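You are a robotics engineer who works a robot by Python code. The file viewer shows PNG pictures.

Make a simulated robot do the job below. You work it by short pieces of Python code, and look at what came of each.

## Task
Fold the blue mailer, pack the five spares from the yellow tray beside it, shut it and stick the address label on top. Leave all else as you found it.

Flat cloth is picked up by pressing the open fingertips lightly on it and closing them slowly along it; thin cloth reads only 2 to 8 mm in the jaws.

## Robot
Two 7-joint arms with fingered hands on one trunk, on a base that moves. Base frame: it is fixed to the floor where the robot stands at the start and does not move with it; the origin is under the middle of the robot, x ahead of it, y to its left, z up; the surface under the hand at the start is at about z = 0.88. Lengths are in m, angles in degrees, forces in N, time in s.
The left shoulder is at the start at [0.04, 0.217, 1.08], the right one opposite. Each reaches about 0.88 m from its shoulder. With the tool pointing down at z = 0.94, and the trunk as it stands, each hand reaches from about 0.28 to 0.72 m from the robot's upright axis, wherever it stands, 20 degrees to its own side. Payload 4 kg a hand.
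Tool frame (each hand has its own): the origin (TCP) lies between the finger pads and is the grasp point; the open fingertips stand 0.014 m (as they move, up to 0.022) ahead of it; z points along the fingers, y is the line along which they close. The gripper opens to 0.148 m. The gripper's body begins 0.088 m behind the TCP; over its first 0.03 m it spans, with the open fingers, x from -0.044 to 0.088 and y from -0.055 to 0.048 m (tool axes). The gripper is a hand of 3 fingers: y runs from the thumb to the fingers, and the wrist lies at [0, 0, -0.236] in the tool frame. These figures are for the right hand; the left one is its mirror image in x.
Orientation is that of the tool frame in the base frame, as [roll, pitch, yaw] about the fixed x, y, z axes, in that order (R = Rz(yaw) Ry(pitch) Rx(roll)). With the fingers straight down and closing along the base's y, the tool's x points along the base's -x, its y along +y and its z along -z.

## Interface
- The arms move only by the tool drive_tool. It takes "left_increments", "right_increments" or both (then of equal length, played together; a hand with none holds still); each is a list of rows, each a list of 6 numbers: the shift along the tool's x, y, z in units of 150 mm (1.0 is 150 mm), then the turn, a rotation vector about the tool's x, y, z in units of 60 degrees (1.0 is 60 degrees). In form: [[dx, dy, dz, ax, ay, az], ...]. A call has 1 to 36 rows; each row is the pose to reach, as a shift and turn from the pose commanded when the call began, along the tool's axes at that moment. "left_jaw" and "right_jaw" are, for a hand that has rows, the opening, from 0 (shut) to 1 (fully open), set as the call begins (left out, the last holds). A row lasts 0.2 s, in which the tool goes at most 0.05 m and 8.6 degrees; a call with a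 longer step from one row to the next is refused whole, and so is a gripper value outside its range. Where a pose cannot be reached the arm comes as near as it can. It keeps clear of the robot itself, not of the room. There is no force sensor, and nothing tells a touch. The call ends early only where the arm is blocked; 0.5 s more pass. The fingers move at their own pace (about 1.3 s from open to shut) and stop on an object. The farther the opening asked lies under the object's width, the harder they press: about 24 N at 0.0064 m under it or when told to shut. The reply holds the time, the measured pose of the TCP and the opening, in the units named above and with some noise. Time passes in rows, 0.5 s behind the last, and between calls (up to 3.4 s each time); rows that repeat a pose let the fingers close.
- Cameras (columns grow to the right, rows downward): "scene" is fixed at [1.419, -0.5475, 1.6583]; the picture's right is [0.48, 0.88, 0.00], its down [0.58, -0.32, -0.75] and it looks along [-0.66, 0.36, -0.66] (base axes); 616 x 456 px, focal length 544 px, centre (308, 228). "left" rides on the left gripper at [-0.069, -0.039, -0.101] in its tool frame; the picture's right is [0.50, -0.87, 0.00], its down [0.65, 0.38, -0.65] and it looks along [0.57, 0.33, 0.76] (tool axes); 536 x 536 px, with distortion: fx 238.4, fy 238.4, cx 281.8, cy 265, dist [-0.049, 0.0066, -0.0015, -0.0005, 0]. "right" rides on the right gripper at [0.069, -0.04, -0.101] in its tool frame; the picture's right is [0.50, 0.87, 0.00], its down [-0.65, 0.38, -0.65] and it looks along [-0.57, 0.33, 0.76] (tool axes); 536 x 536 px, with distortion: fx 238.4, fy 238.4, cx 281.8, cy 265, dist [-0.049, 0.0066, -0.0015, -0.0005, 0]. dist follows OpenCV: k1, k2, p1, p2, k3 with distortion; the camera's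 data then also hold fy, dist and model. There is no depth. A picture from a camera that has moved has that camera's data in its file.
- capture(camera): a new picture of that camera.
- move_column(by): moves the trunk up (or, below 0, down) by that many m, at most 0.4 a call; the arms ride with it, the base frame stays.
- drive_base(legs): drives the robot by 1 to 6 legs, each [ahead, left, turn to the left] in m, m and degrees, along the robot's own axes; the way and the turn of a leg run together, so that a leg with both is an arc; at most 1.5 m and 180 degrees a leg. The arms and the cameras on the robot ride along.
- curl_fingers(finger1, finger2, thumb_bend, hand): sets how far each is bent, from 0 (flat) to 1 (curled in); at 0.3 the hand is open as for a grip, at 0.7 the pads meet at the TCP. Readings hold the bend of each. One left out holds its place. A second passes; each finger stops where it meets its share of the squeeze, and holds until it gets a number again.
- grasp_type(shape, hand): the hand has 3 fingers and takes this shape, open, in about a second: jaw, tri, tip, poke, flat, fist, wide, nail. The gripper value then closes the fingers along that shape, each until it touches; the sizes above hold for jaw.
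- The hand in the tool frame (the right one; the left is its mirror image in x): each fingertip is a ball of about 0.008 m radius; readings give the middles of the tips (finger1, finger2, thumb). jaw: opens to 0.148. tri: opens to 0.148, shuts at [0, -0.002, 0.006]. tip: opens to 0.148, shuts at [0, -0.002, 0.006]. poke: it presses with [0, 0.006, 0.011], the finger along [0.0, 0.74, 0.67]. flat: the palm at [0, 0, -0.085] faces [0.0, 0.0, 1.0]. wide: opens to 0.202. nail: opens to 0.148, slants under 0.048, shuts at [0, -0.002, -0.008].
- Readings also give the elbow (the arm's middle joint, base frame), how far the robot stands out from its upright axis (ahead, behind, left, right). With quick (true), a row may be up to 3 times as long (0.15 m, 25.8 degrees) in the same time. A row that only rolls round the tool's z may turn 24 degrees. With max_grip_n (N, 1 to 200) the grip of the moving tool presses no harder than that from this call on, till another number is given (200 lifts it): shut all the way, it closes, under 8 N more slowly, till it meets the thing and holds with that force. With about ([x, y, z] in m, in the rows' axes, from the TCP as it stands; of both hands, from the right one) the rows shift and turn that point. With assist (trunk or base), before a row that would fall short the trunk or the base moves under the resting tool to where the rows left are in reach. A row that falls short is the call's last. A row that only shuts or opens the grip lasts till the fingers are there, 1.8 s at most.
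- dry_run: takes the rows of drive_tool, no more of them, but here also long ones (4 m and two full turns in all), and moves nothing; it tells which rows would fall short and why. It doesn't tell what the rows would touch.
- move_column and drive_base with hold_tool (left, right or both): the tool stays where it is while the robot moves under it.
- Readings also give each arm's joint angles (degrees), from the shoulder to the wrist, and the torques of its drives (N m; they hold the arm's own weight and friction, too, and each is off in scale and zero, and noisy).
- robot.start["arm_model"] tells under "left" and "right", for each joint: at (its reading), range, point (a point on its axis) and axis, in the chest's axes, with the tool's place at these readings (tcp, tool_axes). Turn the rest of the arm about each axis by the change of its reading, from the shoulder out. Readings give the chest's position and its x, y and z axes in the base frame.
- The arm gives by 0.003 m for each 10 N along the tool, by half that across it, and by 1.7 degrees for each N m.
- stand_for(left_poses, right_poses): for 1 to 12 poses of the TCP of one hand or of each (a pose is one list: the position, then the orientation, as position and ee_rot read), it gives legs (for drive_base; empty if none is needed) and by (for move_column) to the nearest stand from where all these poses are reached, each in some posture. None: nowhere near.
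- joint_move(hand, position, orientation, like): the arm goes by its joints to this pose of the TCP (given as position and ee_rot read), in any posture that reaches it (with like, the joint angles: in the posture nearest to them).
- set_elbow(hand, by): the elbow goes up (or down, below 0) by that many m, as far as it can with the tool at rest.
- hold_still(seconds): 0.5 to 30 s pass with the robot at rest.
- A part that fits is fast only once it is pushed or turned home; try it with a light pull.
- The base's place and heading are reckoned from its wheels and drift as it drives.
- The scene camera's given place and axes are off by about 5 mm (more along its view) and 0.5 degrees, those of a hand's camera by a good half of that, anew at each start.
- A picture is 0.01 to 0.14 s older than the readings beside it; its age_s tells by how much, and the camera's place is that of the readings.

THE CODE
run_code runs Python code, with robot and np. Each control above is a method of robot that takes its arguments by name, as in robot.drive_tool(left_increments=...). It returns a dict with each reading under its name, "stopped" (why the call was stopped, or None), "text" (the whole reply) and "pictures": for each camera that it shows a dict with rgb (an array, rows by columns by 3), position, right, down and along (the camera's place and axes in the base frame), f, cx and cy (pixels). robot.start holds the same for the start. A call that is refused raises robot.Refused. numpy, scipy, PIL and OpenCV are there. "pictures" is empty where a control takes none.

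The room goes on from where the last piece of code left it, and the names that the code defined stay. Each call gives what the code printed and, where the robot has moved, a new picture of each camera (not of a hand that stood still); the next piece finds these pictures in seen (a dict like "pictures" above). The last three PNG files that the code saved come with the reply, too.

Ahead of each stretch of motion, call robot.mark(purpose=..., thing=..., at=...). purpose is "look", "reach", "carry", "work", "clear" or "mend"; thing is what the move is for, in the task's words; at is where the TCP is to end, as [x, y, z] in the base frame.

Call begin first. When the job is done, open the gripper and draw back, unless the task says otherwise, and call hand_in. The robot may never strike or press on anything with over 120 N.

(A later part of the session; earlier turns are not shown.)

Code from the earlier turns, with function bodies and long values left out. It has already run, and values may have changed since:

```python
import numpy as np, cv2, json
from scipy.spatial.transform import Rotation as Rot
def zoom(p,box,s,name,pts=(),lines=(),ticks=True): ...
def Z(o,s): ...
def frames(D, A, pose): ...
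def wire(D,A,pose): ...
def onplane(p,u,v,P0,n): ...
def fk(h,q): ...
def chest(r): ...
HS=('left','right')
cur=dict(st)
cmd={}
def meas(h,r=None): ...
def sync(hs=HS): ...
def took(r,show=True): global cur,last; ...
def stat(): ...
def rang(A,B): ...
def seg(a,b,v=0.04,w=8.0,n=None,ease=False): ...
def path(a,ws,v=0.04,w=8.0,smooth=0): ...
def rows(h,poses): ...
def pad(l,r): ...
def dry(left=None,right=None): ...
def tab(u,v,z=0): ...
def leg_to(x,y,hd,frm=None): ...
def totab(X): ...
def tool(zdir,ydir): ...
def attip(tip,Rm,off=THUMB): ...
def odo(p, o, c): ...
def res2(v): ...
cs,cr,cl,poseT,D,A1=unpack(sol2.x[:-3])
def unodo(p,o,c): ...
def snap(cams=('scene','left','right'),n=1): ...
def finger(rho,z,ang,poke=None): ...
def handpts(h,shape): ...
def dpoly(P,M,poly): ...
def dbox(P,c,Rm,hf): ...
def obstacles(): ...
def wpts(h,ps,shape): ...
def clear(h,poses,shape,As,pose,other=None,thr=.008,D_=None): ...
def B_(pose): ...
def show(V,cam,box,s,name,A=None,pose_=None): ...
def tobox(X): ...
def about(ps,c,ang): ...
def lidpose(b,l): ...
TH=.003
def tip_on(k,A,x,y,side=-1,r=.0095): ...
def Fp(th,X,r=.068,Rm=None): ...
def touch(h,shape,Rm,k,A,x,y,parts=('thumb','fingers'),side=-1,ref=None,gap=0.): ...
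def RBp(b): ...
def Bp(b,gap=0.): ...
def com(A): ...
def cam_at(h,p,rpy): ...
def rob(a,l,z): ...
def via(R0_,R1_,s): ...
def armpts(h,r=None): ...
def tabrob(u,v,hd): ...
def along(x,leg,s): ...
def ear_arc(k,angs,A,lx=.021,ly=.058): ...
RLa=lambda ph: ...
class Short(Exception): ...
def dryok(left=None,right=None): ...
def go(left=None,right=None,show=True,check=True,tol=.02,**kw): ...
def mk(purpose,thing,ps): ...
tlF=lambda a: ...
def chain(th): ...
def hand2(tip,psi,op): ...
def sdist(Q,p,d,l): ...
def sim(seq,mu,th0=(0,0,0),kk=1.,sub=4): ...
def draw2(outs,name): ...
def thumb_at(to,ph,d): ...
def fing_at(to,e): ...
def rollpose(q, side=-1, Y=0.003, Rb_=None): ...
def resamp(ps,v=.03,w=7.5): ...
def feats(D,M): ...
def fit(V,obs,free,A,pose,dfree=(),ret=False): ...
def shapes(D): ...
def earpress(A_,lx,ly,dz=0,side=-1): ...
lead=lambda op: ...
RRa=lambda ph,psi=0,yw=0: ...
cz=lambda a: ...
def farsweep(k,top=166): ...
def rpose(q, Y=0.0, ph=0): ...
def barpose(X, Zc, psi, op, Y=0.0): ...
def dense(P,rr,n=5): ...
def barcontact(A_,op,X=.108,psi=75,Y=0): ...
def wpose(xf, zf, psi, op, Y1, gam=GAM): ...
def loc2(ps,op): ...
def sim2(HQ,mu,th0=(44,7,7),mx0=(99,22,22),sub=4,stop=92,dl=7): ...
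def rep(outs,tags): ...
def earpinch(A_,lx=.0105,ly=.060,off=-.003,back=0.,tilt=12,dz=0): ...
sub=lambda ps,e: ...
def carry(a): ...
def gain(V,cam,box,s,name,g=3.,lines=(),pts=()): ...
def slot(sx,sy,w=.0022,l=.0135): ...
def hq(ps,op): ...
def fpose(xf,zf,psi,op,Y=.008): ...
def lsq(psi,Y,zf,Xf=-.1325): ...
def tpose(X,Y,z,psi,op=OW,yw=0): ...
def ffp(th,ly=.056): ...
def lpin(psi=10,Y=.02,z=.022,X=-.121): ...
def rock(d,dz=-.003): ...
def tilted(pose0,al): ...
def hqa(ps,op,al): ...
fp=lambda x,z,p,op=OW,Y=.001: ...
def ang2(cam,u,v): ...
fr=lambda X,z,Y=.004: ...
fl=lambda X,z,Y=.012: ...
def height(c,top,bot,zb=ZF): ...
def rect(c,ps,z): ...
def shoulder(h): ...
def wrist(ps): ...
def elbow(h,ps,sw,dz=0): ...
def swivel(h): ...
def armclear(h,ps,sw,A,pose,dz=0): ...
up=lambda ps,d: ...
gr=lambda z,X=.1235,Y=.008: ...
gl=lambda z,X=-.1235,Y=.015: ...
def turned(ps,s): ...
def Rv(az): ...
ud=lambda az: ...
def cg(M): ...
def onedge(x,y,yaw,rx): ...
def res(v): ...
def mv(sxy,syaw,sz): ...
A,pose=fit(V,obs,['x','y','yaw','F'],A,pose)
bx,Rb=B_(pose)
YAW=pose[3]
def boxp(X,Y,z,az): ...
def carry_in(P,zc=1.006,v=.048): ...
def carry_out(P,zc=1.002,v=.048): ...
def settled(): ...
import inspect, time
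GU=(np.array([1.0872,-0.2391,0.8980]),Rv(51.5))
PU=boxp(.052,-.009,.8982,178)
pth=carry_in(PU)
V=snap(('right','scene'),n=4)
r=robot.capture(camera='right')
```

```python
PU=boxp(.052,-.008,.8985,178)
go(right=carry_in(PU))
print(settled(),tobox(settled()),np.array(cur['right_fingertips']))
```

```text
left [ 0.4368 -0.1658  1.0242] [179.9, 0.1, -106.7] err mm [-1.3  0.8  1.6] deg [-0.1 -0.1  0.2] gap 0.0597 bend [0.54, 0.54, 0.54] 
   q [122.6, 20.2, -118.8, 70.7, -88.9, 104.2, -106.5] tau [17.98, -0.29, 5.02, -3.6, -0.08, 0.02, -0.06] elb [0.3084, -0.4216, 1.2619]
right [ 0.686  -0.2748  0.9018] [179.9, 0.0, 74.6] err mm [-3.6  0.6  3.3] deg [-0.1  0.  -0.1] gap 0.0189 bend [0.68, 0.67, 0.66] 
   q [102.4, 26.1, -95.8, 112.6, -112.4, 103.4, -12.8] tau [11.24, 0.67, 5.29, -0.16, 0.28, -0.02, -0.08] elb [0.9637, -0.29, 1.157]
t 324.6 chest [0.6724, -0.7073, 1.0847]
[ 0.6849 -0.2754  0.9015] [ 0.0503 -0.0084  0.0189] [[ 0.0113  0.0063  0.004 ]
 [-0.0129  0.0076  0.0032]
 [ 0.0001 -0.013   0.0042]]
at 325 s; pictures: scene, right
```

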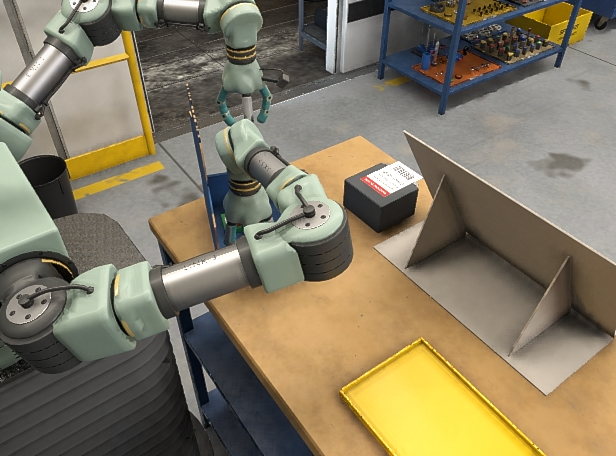

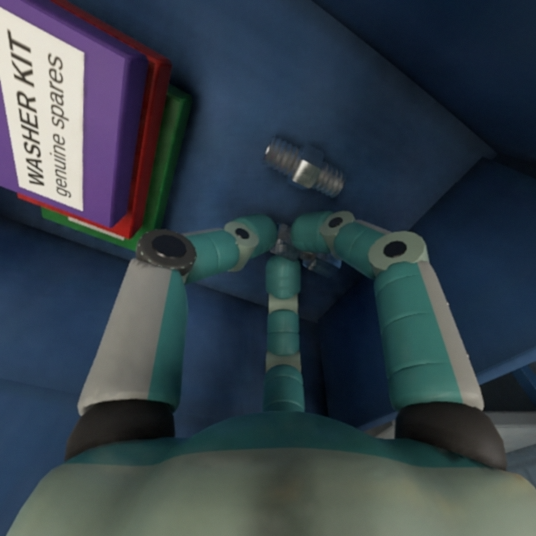

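```python
mk('clear','hex union (spare)',PU)
go(right=[up(PU,.001)]*3,right_jaw=.26)
print(settled(),np.array(cur['right_fingertips']))
print(D,A)
```

```text
left [ 0.4369 -0.1654  1.0238] [179.9, 0.0, -106.7] err mm [-1.2  1.2  1.2] deg [-0.1 -0.   0.2] gap 0.0597 bend [0.54, 0.54, 0.54] 
   q [122.6, 20.2, -118.8, 70.8, -88.9, 104.2, -106.5] tau [19.17, 0.81, 4.95, -3.23, -0.2, -0.08, 0.04] elb [0.3084, -0.4216, 1.2619]
right [ 0.6846 -0.2755  0.9009] [179.8, 0.1, 74.6] err mm [-5.  -0.1  1.4] deg [-0.2 -0.1 -0.1] gap 0.0387 bend [0.59, 0.6, 0.6] 
   q [102.3, 26.3, -95.8, 112.9, -112.5, 103.4, -12.5] tau [12.61, 1.09, 7.4, -0.08, 0.12, -0.12, 0.06] elb [0.9663, -0.2898, 1.1541]
t 326.5 chest [0.6723, -0.7068, 1.0846]
[ 0.6855 -0.2769  0.9002] [[ 0.0239  0.0135  0.006 ]
 [-0.0238  0.0145  0.006 ]
 [-0.0006 -0.027   0.0049]]
{'a': np.float64(0.1234992841597257), 'b': np.float64(0.08001216575177776), 'af': np.float64(0.12013512317778784), 'hf': np.float64(0.080774095111068), 'hb': np.float64(0.08259477987545266), 'le': np.float64(0.07443019204308389), 'hs': np.float64(0.08276726148208002), 'sp': np.float64(0.007498425141939741), 'hi': np.float64(0.07920615796918148), 'bi': np.float64(0.07311042323788401), 'wl': np.float64(0.15305409037559844), 'al': np.float64(0.11164784631084257), 'ld': np.float64(0.0734151493523565), 'lt': np.float64(0.077), 'at': np.float64(0.108), 'sx': np.float64(0.11628593733470116), 'sy': np.float64(0.04179326131180494), 'e0': np.float64(0.0038956326978795038), 'e1': np.float64(0.06398439784366702), 'e2': np.float64(0.07790887975349767), 'e3': np.float64(0.04873169321753008), 'd0': np.float64(0.0658782389117993), 'd1': np.float64(0.11960825245016161), 'd2': np.float64(0.14602060219716637)} {'B': 92, 'L': np.float64(-3.0423379824563064), 'F': np.float64(87.2135881008364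), 'FN': 90, 'FF': 90, 'BF': 90, 'BN': 90, 'oN': 90, 'sN': 90, 'iN': 90, 'ry': 0, 'rx': 0, 'oF': 90, 'sF': 90, 'iF': 90}
at 326 s; pictures: scene, right
```

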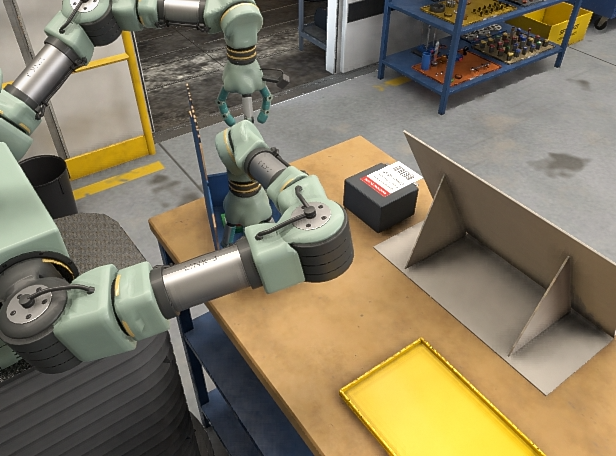

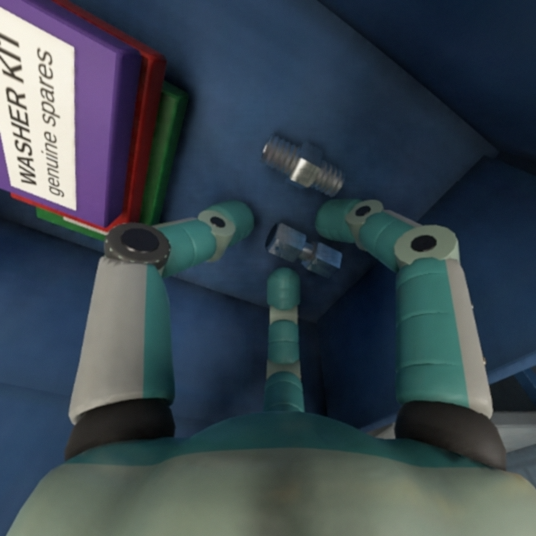

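```python
am=robot.start['arm_model']
for h in HS:
    print(h,type(am[h]), list(am[h].keys()) if isinstance(am[h],dict) else len(am[h]))
print(am['right'])
print(am['left'])
print([k for k in cur.keys()])
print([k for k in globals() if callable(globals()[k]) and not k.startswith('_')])
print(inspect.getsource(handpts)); print(shapes(D)['dF'],shapes(D)['dN'],shapes(D)['T'],shapes(D)['L'],shapes(D)['F'],TH)
```

```text
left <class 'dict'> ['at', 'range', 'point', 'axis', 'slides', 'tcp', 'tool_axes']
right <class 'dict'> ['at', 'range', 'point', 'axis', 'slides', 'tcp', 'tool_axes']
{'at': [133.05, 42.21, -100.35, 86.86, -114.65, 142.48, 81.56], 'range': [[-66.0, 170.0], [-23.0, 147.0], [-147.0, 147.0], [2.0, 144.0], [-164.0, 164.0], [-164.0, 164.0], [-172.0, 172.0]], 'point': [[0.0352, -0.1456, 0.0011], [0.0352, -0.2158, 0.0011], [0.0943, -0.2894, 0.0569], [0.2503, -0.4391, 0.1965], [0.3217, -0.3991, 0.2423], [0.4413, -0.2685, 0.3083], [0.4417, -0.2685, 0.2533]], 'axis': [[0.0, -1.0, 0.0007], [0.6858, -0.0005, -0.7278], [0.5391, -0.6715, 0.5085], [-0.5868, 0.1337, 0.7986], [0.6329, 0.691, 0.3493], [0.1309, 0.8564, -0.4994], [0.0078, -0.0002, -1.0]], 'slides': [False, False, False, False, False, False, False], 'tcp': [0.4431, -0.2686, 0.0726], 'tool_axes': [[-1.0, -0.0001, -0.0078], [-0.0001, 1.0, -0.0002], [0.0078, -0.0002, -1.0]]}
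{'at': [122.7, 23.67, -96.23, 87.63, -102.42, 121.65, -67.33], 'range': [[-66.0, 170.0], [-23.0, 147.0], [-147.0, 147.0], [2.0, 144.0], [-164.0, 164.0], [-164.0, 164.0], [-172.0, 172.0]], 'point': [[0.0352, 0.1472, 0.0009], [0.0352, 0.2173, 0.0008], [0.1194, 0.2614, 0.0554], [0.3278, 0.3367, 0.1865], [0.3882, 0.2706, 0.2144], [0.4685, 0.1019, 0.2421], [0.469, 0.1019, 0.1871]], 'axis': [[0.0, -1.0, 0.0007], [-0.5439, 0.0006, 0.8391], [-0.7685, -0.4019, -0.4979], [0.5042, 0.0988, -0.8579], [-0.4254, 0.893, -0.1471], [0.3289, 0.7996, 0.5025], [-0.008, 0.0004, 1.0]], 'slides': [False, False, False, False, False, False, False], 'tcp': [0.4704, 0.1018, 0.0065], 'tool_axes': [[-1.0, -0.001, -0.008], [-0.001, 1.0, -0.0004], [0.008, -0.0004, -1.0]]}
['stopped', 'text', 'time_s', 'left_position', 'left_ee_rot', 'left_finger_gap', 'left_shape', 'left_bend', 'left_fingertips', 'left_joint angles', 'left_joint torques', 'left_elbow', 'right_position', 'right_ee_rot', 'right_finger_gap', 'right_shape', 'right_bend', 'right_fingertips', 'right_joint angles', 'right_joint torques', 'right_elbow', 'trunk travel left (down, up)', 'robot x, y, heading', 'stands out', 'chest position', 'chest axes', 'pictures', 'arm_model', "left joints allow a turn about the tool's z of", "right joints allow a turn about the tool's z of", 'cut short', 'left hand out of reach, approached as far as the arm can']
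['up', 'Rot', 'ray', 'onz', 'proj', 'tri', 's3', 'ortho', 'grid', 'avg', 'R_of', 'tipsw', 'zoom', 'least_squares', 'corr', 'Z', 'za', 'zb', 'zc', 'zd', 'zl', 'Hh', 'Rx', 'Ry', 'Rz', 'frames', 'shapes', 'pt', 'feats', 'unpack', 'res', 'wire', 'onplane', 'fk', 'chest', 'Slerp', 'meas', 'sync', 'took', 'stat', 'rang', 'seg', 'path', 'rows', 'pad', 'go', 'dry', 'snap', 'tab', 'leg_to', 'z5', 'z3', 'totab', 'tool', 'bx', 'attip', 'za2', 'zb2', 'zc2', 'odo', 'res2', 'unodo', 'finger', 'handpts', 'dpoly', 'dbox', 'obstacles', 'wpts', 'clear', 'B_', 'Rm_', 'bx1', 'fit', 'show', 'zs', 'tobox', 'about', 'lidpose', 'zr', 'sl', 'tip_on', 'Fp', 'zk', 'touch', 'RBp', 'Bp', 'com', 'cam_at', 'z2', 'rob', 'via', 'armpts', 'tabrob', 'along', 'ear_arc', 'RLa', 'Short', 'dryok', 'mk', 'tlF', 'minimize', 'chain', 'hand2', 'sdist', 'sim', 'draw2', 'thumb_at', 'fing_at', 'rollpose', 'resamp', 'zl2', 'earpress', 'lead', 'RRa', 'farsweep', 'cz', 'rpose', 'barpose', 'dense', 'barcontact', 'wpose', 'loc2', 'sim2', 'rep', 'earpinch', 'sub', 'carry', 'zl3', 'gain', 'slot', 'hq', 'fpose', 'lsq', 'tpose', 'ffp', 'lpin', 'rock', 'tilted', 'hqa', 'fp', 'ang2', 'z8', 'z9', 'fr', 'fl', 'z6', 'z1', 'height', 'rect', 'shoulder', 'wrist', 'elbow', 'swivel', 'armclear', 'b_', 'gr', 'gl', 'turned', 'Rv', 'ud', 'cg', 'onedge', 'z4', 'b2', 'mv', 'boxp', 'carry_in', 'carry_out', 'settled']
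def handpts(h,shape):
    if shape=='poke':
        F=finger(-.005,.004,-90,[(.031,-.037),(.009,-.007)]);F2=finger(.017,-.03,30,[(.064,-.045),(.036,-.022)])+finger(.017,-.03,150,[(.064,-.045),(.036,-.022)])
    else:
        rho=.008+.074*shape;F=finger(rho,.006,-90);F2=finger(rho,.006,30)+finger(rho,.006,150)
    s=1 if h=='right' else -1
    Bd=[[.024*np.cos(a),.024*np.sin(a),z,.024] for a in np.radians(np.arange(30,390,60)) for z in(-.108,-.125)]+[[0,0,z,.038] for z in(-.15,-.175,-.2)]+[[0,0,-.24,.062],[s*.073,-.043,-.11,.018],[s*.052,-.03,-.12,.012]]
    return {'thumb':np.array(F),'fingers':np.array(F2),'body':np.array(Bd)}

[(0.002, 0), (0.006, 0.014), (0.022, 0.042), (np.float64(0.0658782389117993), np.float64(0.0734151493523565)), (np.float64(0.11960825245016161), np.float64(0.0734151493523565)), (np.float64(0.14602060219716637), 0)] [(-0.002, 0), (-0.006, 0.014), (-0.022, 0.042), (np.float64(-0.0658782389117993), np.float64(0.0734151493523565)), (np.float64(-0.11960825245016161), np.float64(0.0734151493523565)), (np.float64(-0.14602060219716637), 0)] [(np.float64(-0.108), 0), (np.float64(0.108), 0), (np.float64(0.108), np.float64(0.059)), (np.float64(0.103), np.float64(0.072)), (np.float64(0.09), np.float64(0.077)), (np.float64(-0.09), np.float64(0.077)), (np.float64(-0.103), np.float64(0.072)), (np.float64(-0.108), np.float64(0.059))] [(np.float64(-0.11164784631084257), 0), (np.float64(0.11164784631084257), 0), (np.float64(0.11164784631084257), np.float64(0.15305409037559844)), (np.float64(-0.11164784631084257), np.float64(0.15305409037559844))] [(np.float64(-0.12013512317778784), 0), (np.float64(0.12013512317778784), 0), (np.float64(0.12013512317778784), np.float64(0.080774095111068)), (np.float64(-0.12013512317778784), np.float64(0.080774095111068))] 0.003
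at 326 s; pictures: none, as the robot has not moved
```

```python
FK={'left':'dN','right':'dF'};SG={'left':-1,'right':1}
def Aof(th,ph,T=0): return {**A,'L':th-(A['B']-90),'dF':ph,'dN':ph,'T':T}
def flapfr(h,th,ph):
    M=frames(D,Aof(th,ph),pose)[FK[h]];return M[:3,3],SG[h]*M[:3,0],M[:3,1],M[:3,2]   # origin, up the lid, out, inner normal
def pinchp(h,th,ph,y=.114,out=.052,lam=10,back=0.):
    o,ey,eo,ei=flapfr(h,th,ph);l=np.radians(lam);R=tool(-(ey*np.cos(l)+eo*np.sin(l)),-ei)
    return (o+y*ey+out*eo-TH/2*ei-(.004+back)*R[:,2]+.002*R[:,1],R)
for h in HS:
    for ph in (0,50,100):
        p=pinchp(h,-1,ph);print(h,ph,tobox(p[0]),np.linalg.norm(wrist(p)-shoulder(h)).round(3))
print(cur['trunk travel left (down, up)'],cur['stands out'])
```

```text
left 0 [-0.1643 -0.0827  0.2004] 0.473
left 50 [-0.1482 -0.0411  0.2011] 0.529
left 100 [-0.1059 -0.0267  0.2014] 0.542
right 0 [ 0.1643 -0.0827  0.2004] 0.347
right 50 [ 0.1482 -0.0411  0.2011] 0.41
right 100 [ 0.1059 -0.0267  0.2014] 0.46
[-0.255, 0.251] [0.648, 0.276, 0.399, 0.413]
at 326 s; pictures: none, as the robot has not moved
```

```python
def ikpath(h,ps,dz=0,q0=None,every=3,pr=True):
    c,Rc=chest(cur);c=c+[0,0,dz];q=np.array(q0 if q0 is not None else cur[h+'_joint angles'],float);out=[]
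    for i,p in enumerate(ps):
        for it in range(25):
            t,Rm,P,ax=fk(h,q);e=np.r_[Rc.T@(p[0]-c)-t,Rot.from_matrix(Rc.T@p[1]@Rm.T).as_rotvec()*.3]
            if np.linalg.norm(e)<1e-4:break
            J=np.r_[np.cross(ax,t-P).T,ax.T*.3];dq=J.T@np.linalg.solve(J@J.T+1e-4*np.eye(6),e);q=q+np.degrees(dq)*min(1,.3/np.abs(dq).max())
        out.append((q.copy(),c+P@Rc.T))
        if pr and (i%every==0 or i==len(ps)-1): print(h,i,q.round(0),'elb',tobox(c+Rc@P[3]).round(3),'res',np.linalg.norm(e).round(4))
    return out
def bp(X,Y,z,R): return (bx(X,Y,z),R)
def Rvb(az): return Rv(YAW+az)
HOV={h:pinchp(h,-1,0,back=.05) for h in HS}
a=cmd['right']
wr=[a,(*up(a,.02),.02),(*up(a,.105),.045),(bx(.10,.0,.17),via(a[1],HOV['right'][1],.25)),(bx(.165,-.02,.245),via(a[1],HOV['right'][1],.75)),(*HOV['right'],.03)]
pr_=resamp(wr,v=.045,w=8.3)
a=cmd['left']
wl=[a,(bx(-.205,.015,.22),via(a[1],HOV['left'][1],.45)),(bx(-.185,-.04,.255),via(a[1],HOV['left'][1],.85)),(*HOV['left'],.03)]
pl_=resamp(wl,v=.045,w=8.3)
print(len(pr_),len(pl_))
FOLD={h:[pinchp(h,-1,0)]+[pinchp(h,-1,ph) for ph in np.arange(10,101,10)] for h in HS}
for dz in (0,.12):
    for h,p in(('left',pl_),('right',pr_)): ikpath(h,p+FOLD[h],dz,every=4)
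print(dryok(pl_+FOLD['left'],None));print(dryok(None,pr_+FOLD['right']))
clear('right',pr_,.3,A,pose);clear('left',pl_,.3,A,pose)
```

```text
14 12
left 0 [ 123.   19. -119.   68.  -88.  107. -101.] elb [-0.279 -0.234  0.384] res 0.0
left 4 [ 129.   19. -120.   64.  -85.  116.  -78.] elb [-0.269 -0.249  0.412] res 0.0
left 8 [ 134.   24. -118.   73.  -81.  115.  -42.] elb [-0.289 -0.29   0.432] res 0.0
left 12 [ 135.   35. -114.   98.  -78.  101.    1.] elb [-0.336 -0.333  0.416] res 0.0
left 16 [ 131.   25. -115.   84.  -80.  111.  -47.] elb [-0.297 -0.281  0.417] res 0.0
left 20 [ 130.   16. -115.   77.  -83.  117.  -89.] elb [-0.25  -0.244  0.423] res 0.0
left 22 [ 130.   12. -115.   77.  -85.  118. -106.] elb [-0.231 -0.236  0.428] res 0.0
right 0 [ 104.   27.  -95.  112. -111.  105.  -15.] elb [0.33  0.041 0.283] res 0.0
right 4 [ 117.   32.  -90.  107. -102.  116.  -12.] elb [0.371 0.016 0.349] res 0.0
right 8 [122.  40. -86. 109. -99. 123.  14.] elb [ 0.428 -0.004  0.363] res 0.0
right 12 [125.  45. -77. 117. -95. 125.  52.] elb [ 0.461 -0.02   0.369] res 0.0
right 16 [118.  46. -77. 122. -94. 119.  46.] elb [ 0.459 -0.005  0.34 ] res 0.0
right 20 [119.  41. -84. 111. -95. 122.  -4.] elb [0.428 0.003 0.349] res 0.0
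right 24 [121.  31. -90. 101. -96. 126. -48.] elb [0.371 0.005 0.372] res 0.0
left 0 [ 112.   23. -118.   78.  -92.   92.  -88.] elb [-0.307 -0.221  0.442] res 0.0
left 4 [ 118.   24. -117.   78.  -88.   99.  -62.] elb [-0.31  -0.241  0.472] res 0.0
left 8 [ 123.   31. -114.   89.  -85.   98.  -26.] elb [-0.333 -0.279  0.49 ] res 0.0
left 12 [ 121.   39. -113.  109.  -86.   87.   15.] elb [-0.367 -0.312  0.468] res 0.0
left 16 [ 119.   29. -114.   96.  -85.   95.  -33.] elb [-0.33  -0.262  0.473] res 0.0
left 20 [ 119.   19. -115.   89.  -86.  100.  -73.] elb [-0.282 -0.222  0.481] res 0.0
left 22 [ 119.   15. -115.   90.  -87.  101.  -90.] elb [-0.262 -0.211  0.487] res 0.0
right 0 [  91.   26. -102.  112. -122.   95.   -8.] elb [0.323 0.049 0.325] res 0.0
right 4 [ 103.   34.  -93.  116. -111.  105.   -1.] elb [0.372 0.04  0.393] res 0.0
right 8 [ 106.   44.  -85.  122. -107.  111.   26.] elb [0.437 0.022 0.406] res 0.0
right 12 [ 108.   49.  -75.  133. -103.  114.   64.] elb [0.469 0.008 0.41 ] res 0.0
right 16 [ 102.   49.  -79.  135. -105.  108.   56.] elb [0.467 0.016 0.383] res 0.0
right 20 [ 105.   44.  -86.  122. -102.  109.    7.] elb [0.437 0.024 0.396] res 0.0
right 24 [ 108.   34.  -92.  113. -101.  111.  -35.] elb [0.377 0.033 0.42 ] res 0.0
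(True, 'every row is in reach\nleft fingertips at the last pose, as now bent (base frame): [[0.523, -0.22, 1.073], [0.498, -0.278, 1.083], [0.563, -0.272, 1.078]]')
(True, 'every row is in reach\nright fingertips at the last pose, as now bent (base frame): [[0.747, -0.285, 1.075], [0.744, -0.332, 1.083], [0.704, -0.306, 1.079]]')
at 326 s; pictures: scene
```

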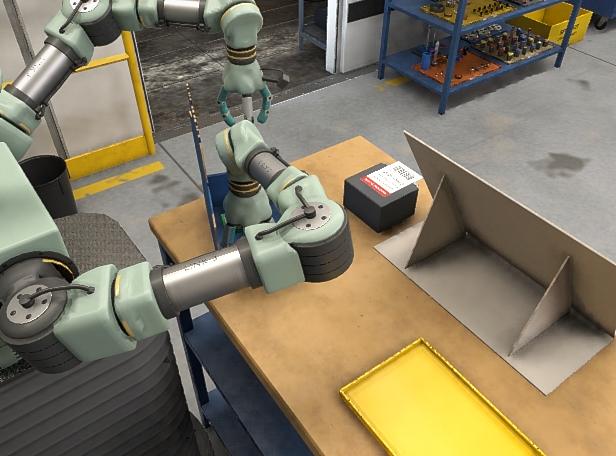

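```python
def lidfr(th): return frames(D,Aof(th,0),pose)['L']
def Rend(h,tau=55,roll=55,back=0):
    s=-SG[h];t=np.radians(tau);r=np.radians(roll)
    ax=np.array([s*np.sin(t),np.sin(np.radians(back)),-np.cos(t)]);u=np.array([s*np.cos(t),0,np.sin(t)])*np.cos(r)+np.array([0,1,0])*np.sin(r)
    return tool(Rb@ax,-(Rb@u))
def lowerp(h,R0,p0,tips,th0,th1,R1,ph=100,n=16,down=.003,ths=None,rb=.0075,pr=False):
    """keep the innermost of the two closed fingertips on the flap's outer face, rolling, while lid goes th0->th1"""
    L0=lidfr(th0)[:3,:3];L1=lidfr(th1)[:3,:3];Ra=L0.T@R0;Rb_=L1.T@R1
    o,ey,eo,ei=flapfr(h,th0,ph);B0=np.stack([ey,eo,ei],1);Fl=L0.T@B0      # flap axes in lid frame
    W=p0+tips@R0.T;C=(W-o)@B0;k=np.argmax(C[:,2]);c=C[k].copy();depth=c[2];out=[];Rp=Ra
    for i in range(1,n+1):
        s=i/n;th=th0+(th1-th0)*(s if ths is None else ths(s));Rr=via(Ra,Rb_,s)
        w=Rot.from_matrix(Rr@Rp.T).as_rotvec();c=c+Fl.T@np.cross(w,-rb*Fl[:,2]);c[0]-=down/n;Rp=Rr
        T=tips@Rr.T@Fl;k2=np.argmax(T[:,2])
        if k2!=k: c=c+T[k2]-T[k];k=k2
        c[2]=depth
        o,ey,eo,ei=flapfr(h,th,ph);R=lidfr(th)[:3,:3]@Rr
        out.append((o+np.stack([ey,eo,ei],1)@c-R@tips[k],R,th))
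        if pr and (i%4==0): print(h,i,'th',round(th,1),'ball',k,c.round(4),'tcp',tobox(out[-1][0]),'reach',np.linalg.norm(wrist(out[-1])-shoulder(h)).round(3))
    return out
tips0={'right':np.array([[.008,.006,.004],[-.008,.006,.004]]),'left':np.array([[-.008,.006,.004],[.008,.006,.004]])}
LOW={}
for h in HS:
    p=FOLD[h][-1];LOW[h]=lowerp(h,p[1],p[0],tips0[h],-1,48,Rend(h,58,50,5),ths=lambda s:s**1.4,n=14,pr=True)
    print('max step',max(rang(a[1],b[1]) for a,b in zip(LOW[h][:-1],LOW[h][1:])))
    ps=[q[:2] for q in LOW[h]];As=[Aof(q[2],100) for q in LOW[h]]
    print('closed');clear(h,ps,0,As,pose);print('open');clear(h,ps,.5,As,pose)
    print('fold');clear(h,FOLD[h],0.03,[Aof(-1,ph) for ph in np.arange(0,101,10)],pose)
    o=ikpath(h,(pl_ if h=='left' else pr_)+FOLD[h]+ps,0,pr=False)
    for q,P in o[-14::4]+[o[-1]]: print(q.round(0),tobox(P[3]))
    full=(pl_ if h=='left' else pr_)[3::4]+FOLD[h][::2]+ps
    print(dryok(*((full,None) if h=='left' else (None,full))))
```

```text
left 4 th 7.5 ball 1 [ 0.112   0.0428 -0.0095] tcp [-0.1091 -0.0105  0.1924] reach 0.559
left 8 th 21.4 ball 1 [ 0.1087  0.0415 -0.0095] tcp [-0.1131  0.012   0.1724] reach 0.575
left 12 th 38.5 ball 1 [ 0.1053  0.0401 -0.0095] tcp [-0.1174  0.0307  0.1414] reach 0.568
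max step 6.573522737268013
closed
   left ('thumb', 'dN') min -9.5 mm at 7 rows 0 - 13
   left ('fingers', 'dN') min -5.4 mm at 4 rows 0 - 13
open
   left ('fingers', 'dN') min -9.5 mm at 10 rows 3 - 13
   left ('fingers', 'L') min -4.5 mm at 13 rows 6 - 13
   left ('fingers', 'oN') min 2.4 mm at 13 rows 12 - 13
   left ('fingers', 'sN') min 5.5 mm at 13 rows 12 - 13
   left ('fingers', 'FN') min 6.0 mm at 13 rows 13 - 13
fold
   left ('thumb', 'dN') min -2.8 mm at 5 rows 0 - 10
   left ('fingers', 'dN') min -3.9 mm at 9 rows 0 - 10
[ 129.   15. -113.   77.  -83.  116. -104.] [-0.2485 -0.2385  0.4178]
[ 119.   22. -108.   70.  -73.  113.  -99.] [-0.2924 -0.233   0.3656]
[ 109.   26. -103.   65.  -62.  107.  -88.] [-0.3234 -0.2309  0.3081]
[ 101.   33. -100.   71.  -51.   90.  -64.] [-0.3567 -0.251   0.2593]
[ 100.   35. -100.   73.  -49.   84.  -57.] [-0.365  -0.2596  0.2509]
(True, 'every row is in reach\nleft fingertips at the last pose, as now bent (base frame): [[0.517, -0.182, 0.971], [0.536, -0.228, 1.01], [0.552, -0.167, 1.024]]')
right 4 th 7.5 ball 1 [ 0.1114  0.0427 -0.0095] tcp [ 0.1091 -0.0106  0.1918] reach 0.423
right 8 th 21.4 ball 1 [ 0.108   0.0414 -0.0095] tcp [0.1131 0.0116 0.1718] reach 0.394
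right 12 th 38.5 ball 1 [ 0.1046  0.04   -0.0095] tcp [0.1174 0.0302 0.1409] reach 0.358
max step 6.573522737268019
closed
   right ('thumb', 'dF') min -9.5 mm at 7 rows 0 - 13
   right ('fingers', 'dF') min -5.4 mm at 4 rows 0 - 13
open
   right ('fingers', 'dF') min -9.5 mm at 10 rows 3 - 13
   right ('fingers', 'L') min -4.6 mm at 13 rows 6 - 13
   right ('fingers', 'oF') min 2.4 mm at 13 rows 12 - 13
   right ('fingers', 'sF') min 5.5 mm at 13 rows 12 - 13
   right ('fingers', 'FF') min 5.9 mm at 13 rows 13 - 13
fold
   right ('thumb', 'dF') min -2.8 mm at 2 rows 0 - 10
   right ('fingers', 'dF') min -3.9 mm at 10 rows 0 - 10
[119.  35. -87. 104. -95. 121. -43.] [0.3913 0.0086 0.3574]
[107.  48. -75. 112. -91. 103. -26.] [0.4658 0.0103 0.2886]
[ 92.  60. -66. 119. -87.  81.  -9.] [ 0.5289 -0.0132  0.2237]
[ 79.  69. -64. 128. -91.  57.  19.] [ 0.5742 -0.0488  0.1872]
[ 77.  71. -65. 130. -95.  52.  29.] [ 0.5813 -0.0558  0.1829]
(True, 'every row is in reach\nright fingertips at the last pose, as now bent (base frame): [[0.77, -0.246, 0.979], [0.741, -0.271, 1.009], [0.751, -0.225, 1.018]]')
at 326 s; pictures: scene
```

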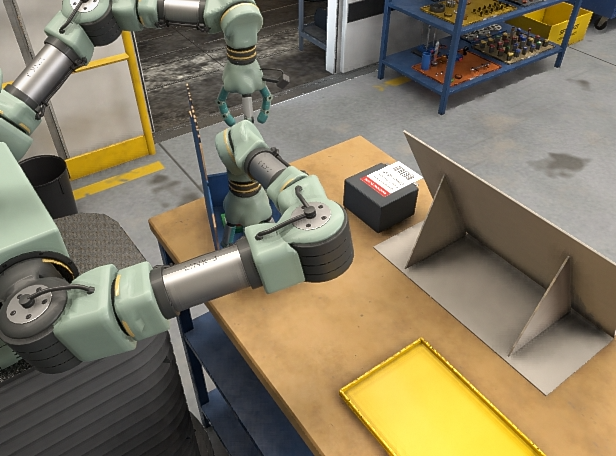

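```python
mk('reach','dust flaps of the mailer lid',HOV['right'])
pl_=resamp(wl,v=.04,w=7.1);print(len(pl_),len(pr_))
go(left=pl_,right=pr_,left_jaw=.3)
V=snap(n=3)
zl=show(V,'left',(0,0,536,536),2,'l.png',A,pose)
zr=show(V,'right',(0,0,536,536),2,'r.png',A,pose)
zs=show(V,'scene',(120,20,380,300),4,'s.png',A,pose)
```

```text
14 14
left [ 0.4483 -0.2964  1.132 ] [-179.1, -10.1, -14.0] err mm [-1.9  0.1 -0.2] deg [-0.2  0.1  0.4] gap 0.0455 bend [0.58, 0.58, 0.58] 
   q [139.8, 33.3, -115.6, 90.6, -76.6, 109.0, -7.5] tau [14.63, -3.69, 4.84, -4.25, 0.03, 0.05, 0.0] elb [0.244, -0.5141, 1.3206]
right [ 0.7835 -0.3788  1.132 ] [-178.9, 9.7, -13.2] err mm [-3.3 -1.7 -0.2] deg [ 0.1  0.3 -0.1] gap 0.0385 bend [0.59, 0.6, 0.6] 
   q [126.1, 44.2, -73.4, 120.7, -91.9, 124.1, 66.0] tau [8.71, -2.77, 4.44, -3.1, 0.09, -0.24, -0.07] elb [1.0789, -0.3833, 1.2561]
t 330.3 chest [0.6729, -0.7069, 1.0834]
at 330 s; pictures: scene, right, left, l.png, r.png, s.png
```

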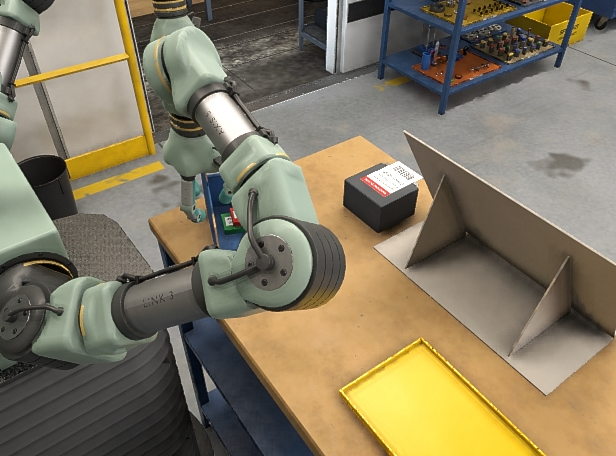

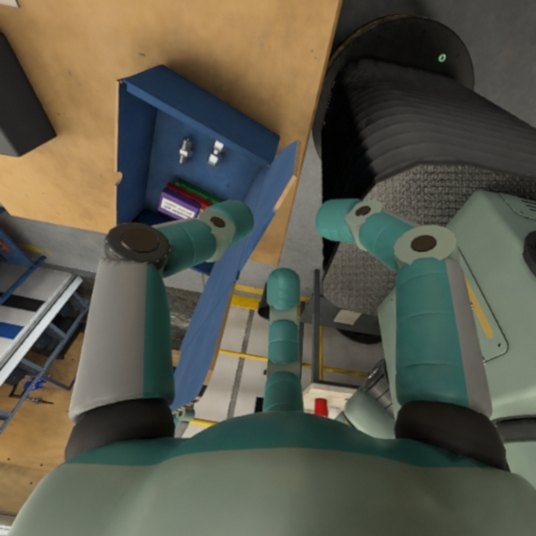

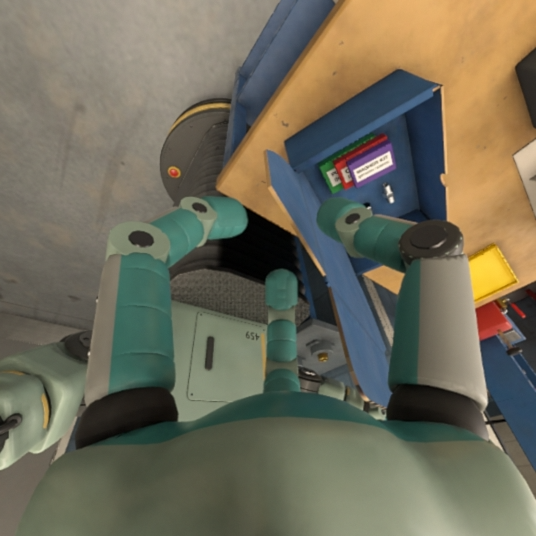

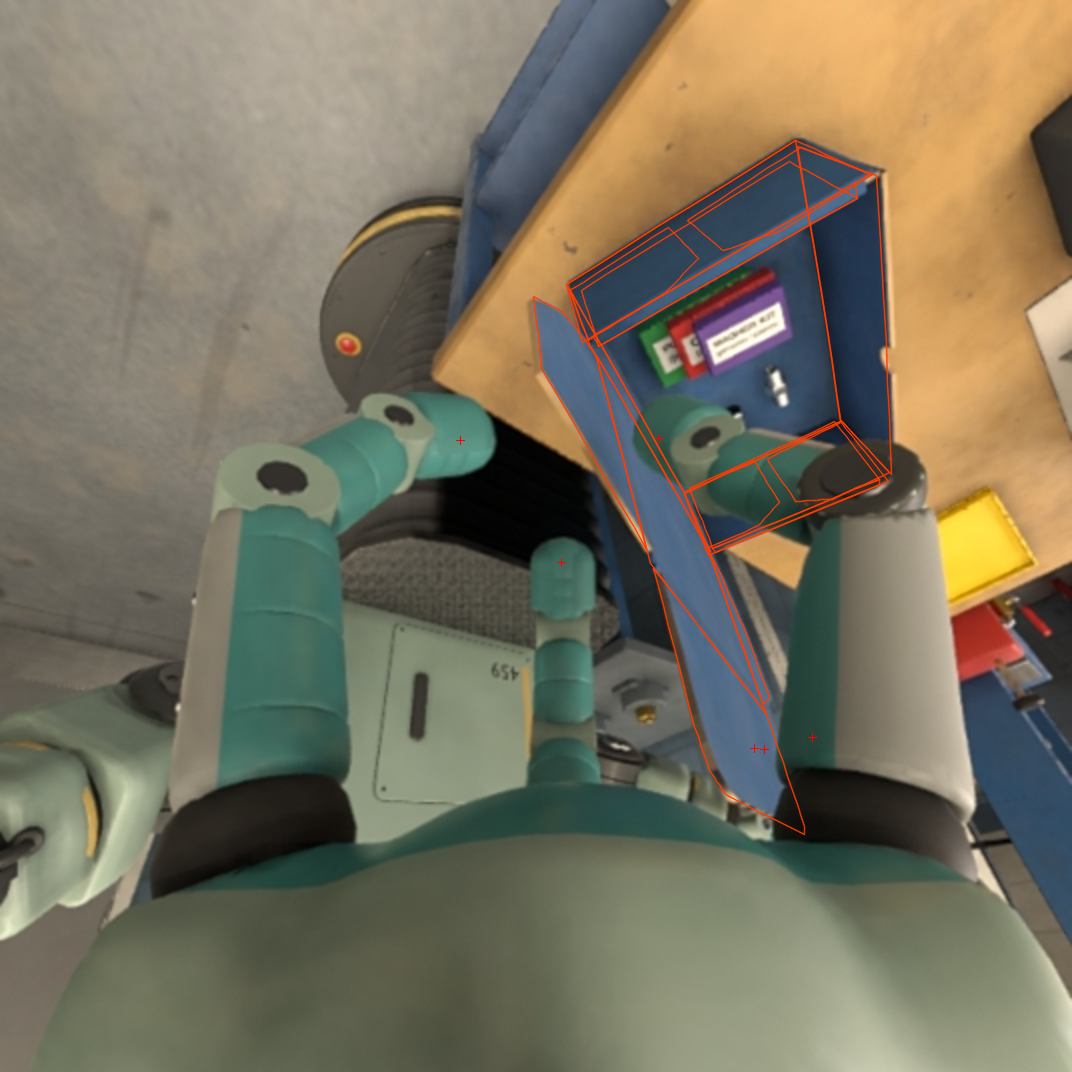

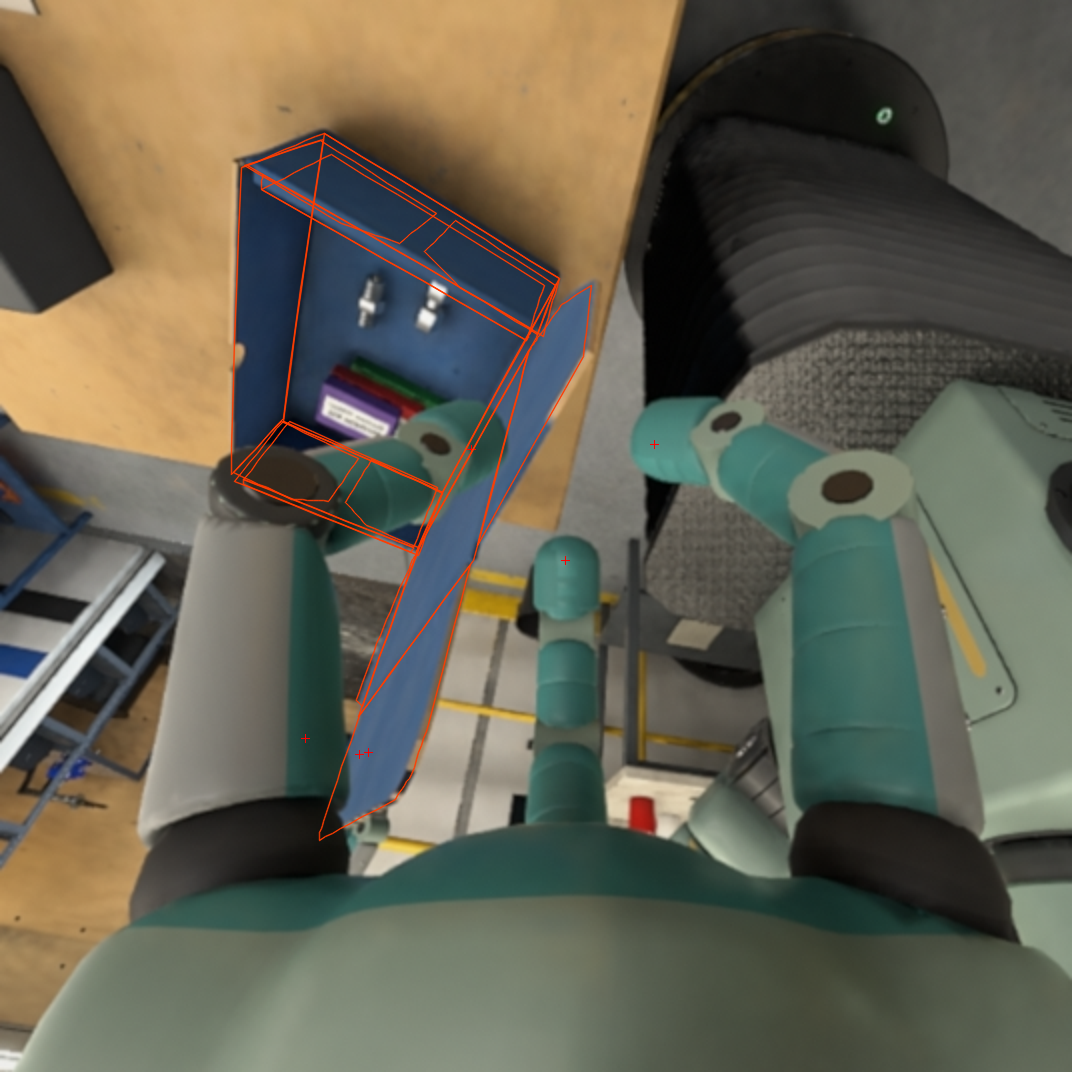

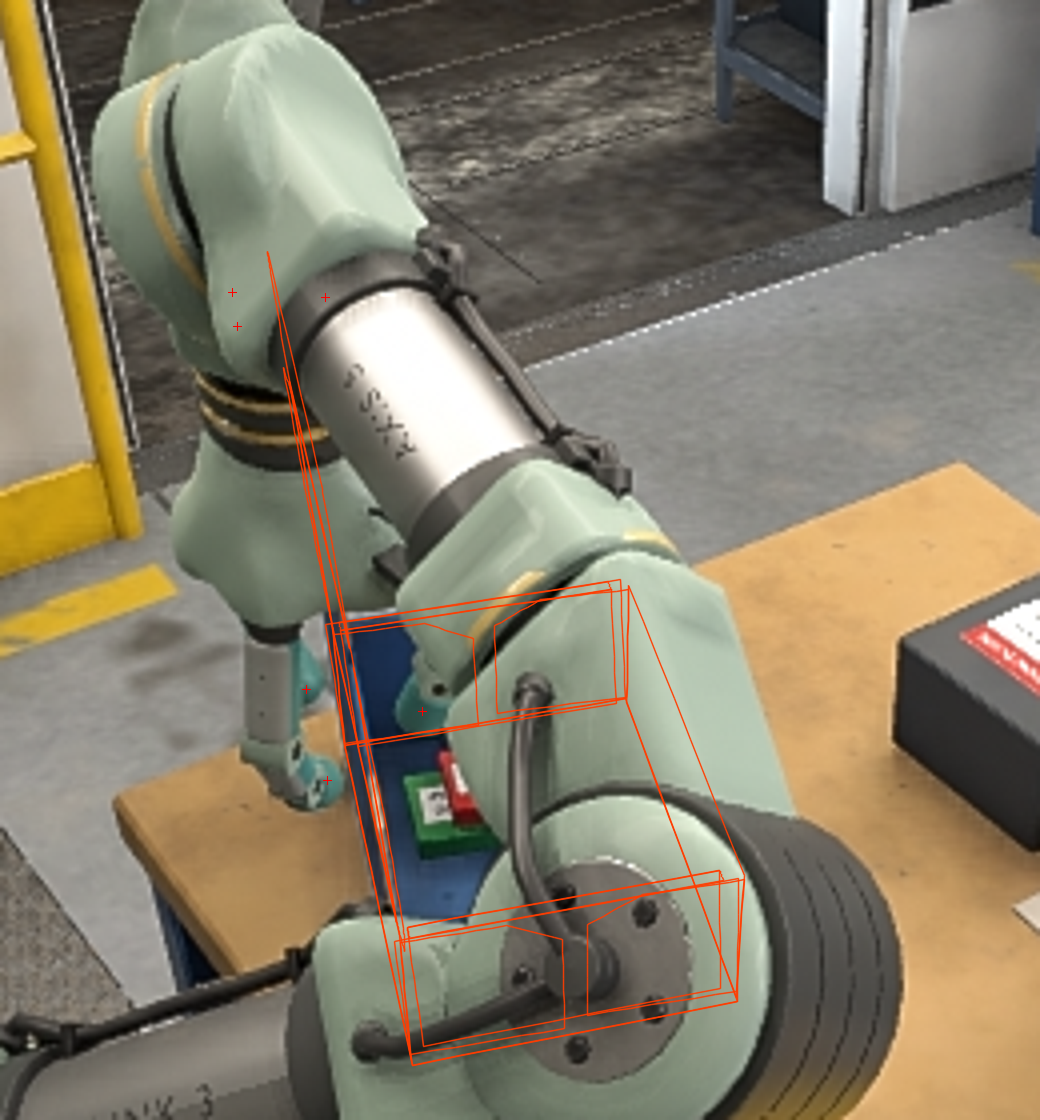

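```python
OFF={'left':np.array([.0015,0,0]),'right':np.array([.0033,.0012,0])}
def of(h,p): return (p[0]+OFF[h],p[1])
G0={h:of(h,pinchp(h,-1,0)) for h in HS}
mk('reach','dust flaps of the mailer lid',G0['right'])
go(left=resamp([cmd['left'],G0['left']],v=.014),right=resamp([cmd['right'],G0['right']],v=.014))
def settle(h):
    ps=meas(h);return np.mean([robot.capture(camera=h)['pictures'][h]['position'] for i in range(3)],0)-ps[1]@[.069*SG[h],-.04 if h=='right' else -.039,-.101]
for h in HS: print(h,tobox(settle(h)),tobox(pinchp(h,-1,0)[0]))
V=snap(('left','right'),n=2)
zl=show(V,'left',(140,100,440,400),3,'l.png',A,pose)
zr=show(V,'right',(140,100,440,400),3,'r.png',A,pose)
```

```text
left [ 0.4594 -0.2967  1.0845] [-179.1, -10.2, -14.0] err mm [-1.   1.   1.5] deg [-0.2  0.2  0.4] gap 0.0455 bend [0.58, 0.58, 0.58] 
   q [135.3, 34.9, -114.1, 98.1, -77.2, 100.7, 1.1] tau [14.42, -3.23, 4.89, -3.88, -0.12, 0.09, 0.05] elb [0.2332, -0.5067, 1.2958]
right [ 0.7786 -0.3725  1.0852] [-179.0, 9.7, -13.2] err mm [-3.2  0.5  2.2] deg [-0.   0.3 -0.1] gap 0.0385 bend [0.59, 0.6, 0.6] 
   q [119.6, 45.1, -73.3, 127.7, -93.8, 117.9, 72.5] tau [9.05, -1.57, 4.82, -2.64, 0.0, -0.18, -0.08] elb [1.0801, -0.3683, 1.2322]
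t 332.4 chest [0.6729, -0.7067, 1.0834]
left [-0.163  -0.0823  0.2005] [-0.1643 -0.0827  0.2004]
right [ 0.1645 -0.0825  0.2   ] [ 0.1643 -0.0827  0.2004]
at 332 s; pictures: scene, right, left, l.png, r.png
```

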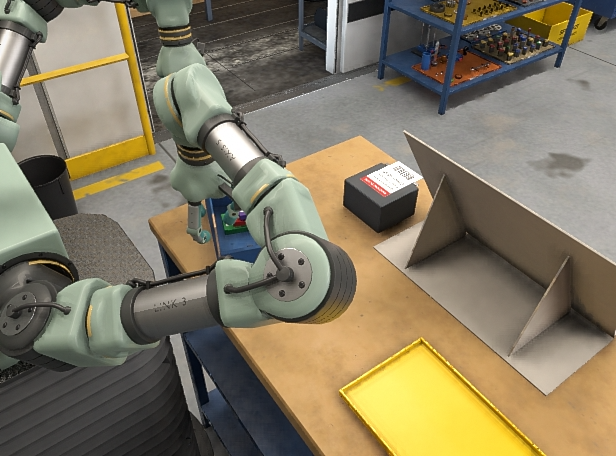

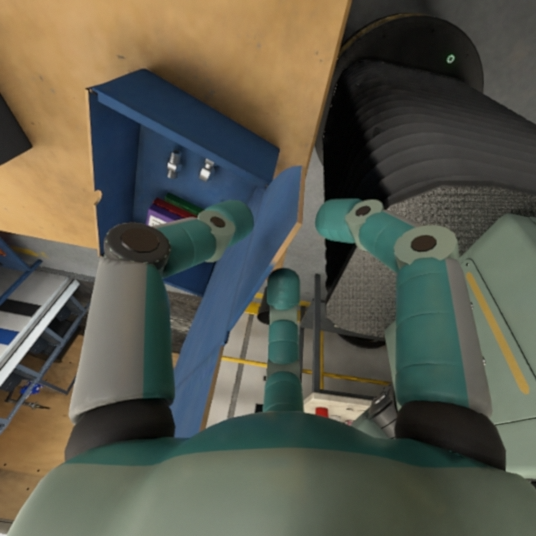

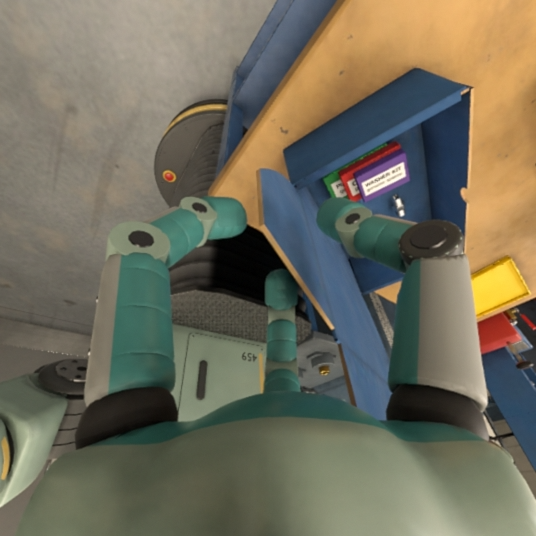

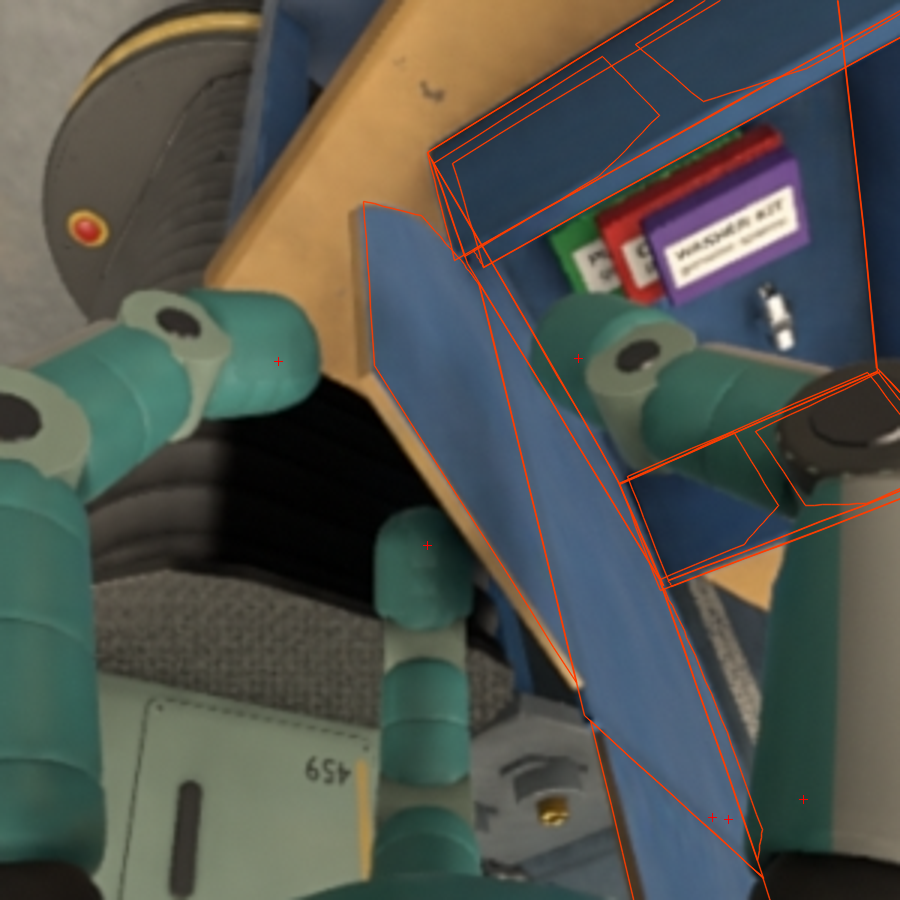

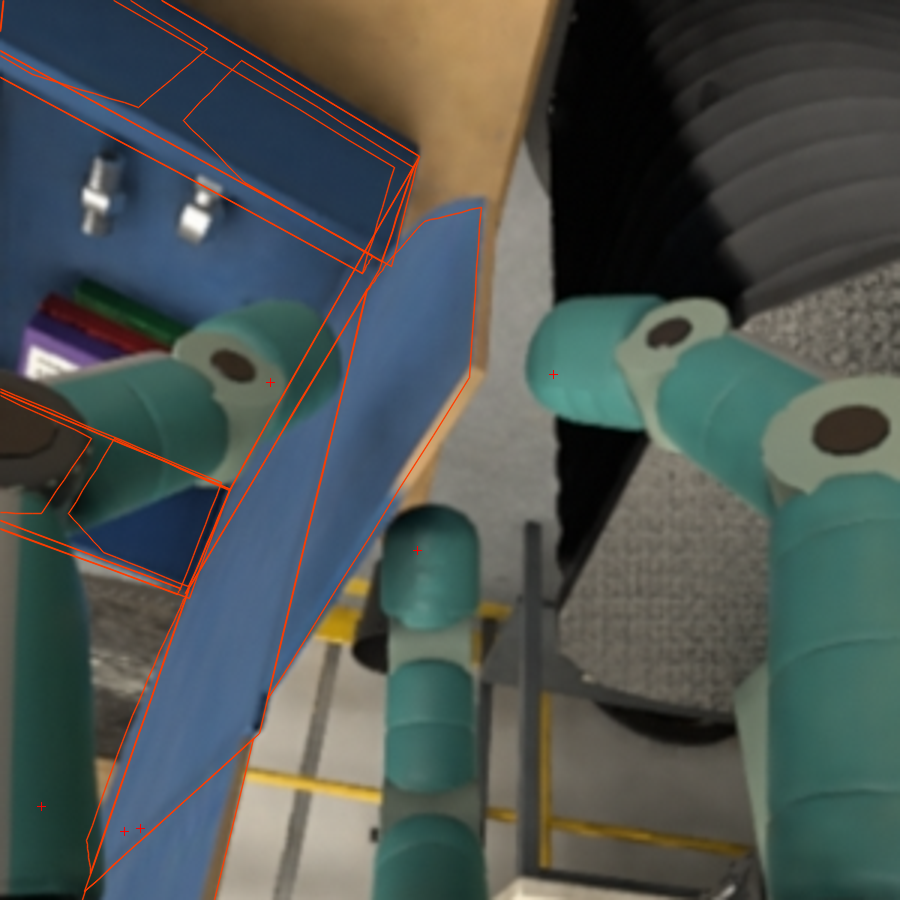

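```python
go(left=[G0['left']]*7,right=[G0['right']]*7,left_jaw=0.,right_jaw=0.,max_grip_n=14)
for h in HS: print(h,tobox(settle(h)),np.array(cur[h+'_fingertips']))
V=snap(('left','right'),n=2)
zl=show(V,'left',(140,100,440,400),3,'l.png',A,pose)
zr=show(V,'right',(140,100,440,400),3,'r.png',A,pose)
```

```text
left [ 0.46   -0.2966  1.082 ] [-179.1, -10.1, -14.0] err mm [-0.4  1.1 -1. ] deg [-0.2  0.1  0.4] gap 0.005 bend [0.71, 0.71, 0.68] 
   q [135.2, 34.9, -114.1, 98.2, -77.2, 100.6, 1.2] tau [15.6, -2.63, 5.51, -3.54, 0.09, -0.03, 0.02] elb [0.2332, -0.5067, 1.2958]
right [ 0.7793 -0.3733  1.0836] [-179.0, 9.7, -13.2] err mm [-2.5 -0.3  0.6] deg [-0.   0.3 -0.1] gap 0.003 bend [0.71, 0.71, 0.68] 
   q [119.6, 45.1, -73.4, 127.7, -93.8, 117.9, 72.5] tau [9.36, -2.19, 5.46, -2.96, 0.03, -0.33, 0.01] elb [1.0788, -0.3698, 1.2309]
t 335.8 chest [0.6728, -0.7065, 1.0834]
left [-0.1634 -0.0816  0.2   ] [[-0.0047  0.0044  0.0051]
 [ 0.0058  0.0036  0.0041]
 [-0.0003 -0.0105  0.0053]]
right [ 0.1635 -0.0809  0.2011] [[ 0.0058  0.0025  0.0065]
 [-0.0062  0.0028  0.0045]
 [ 0.     -0.0114  0.0057]]
at 336 s; pictures: scene, right, left, l.png, r.png
```

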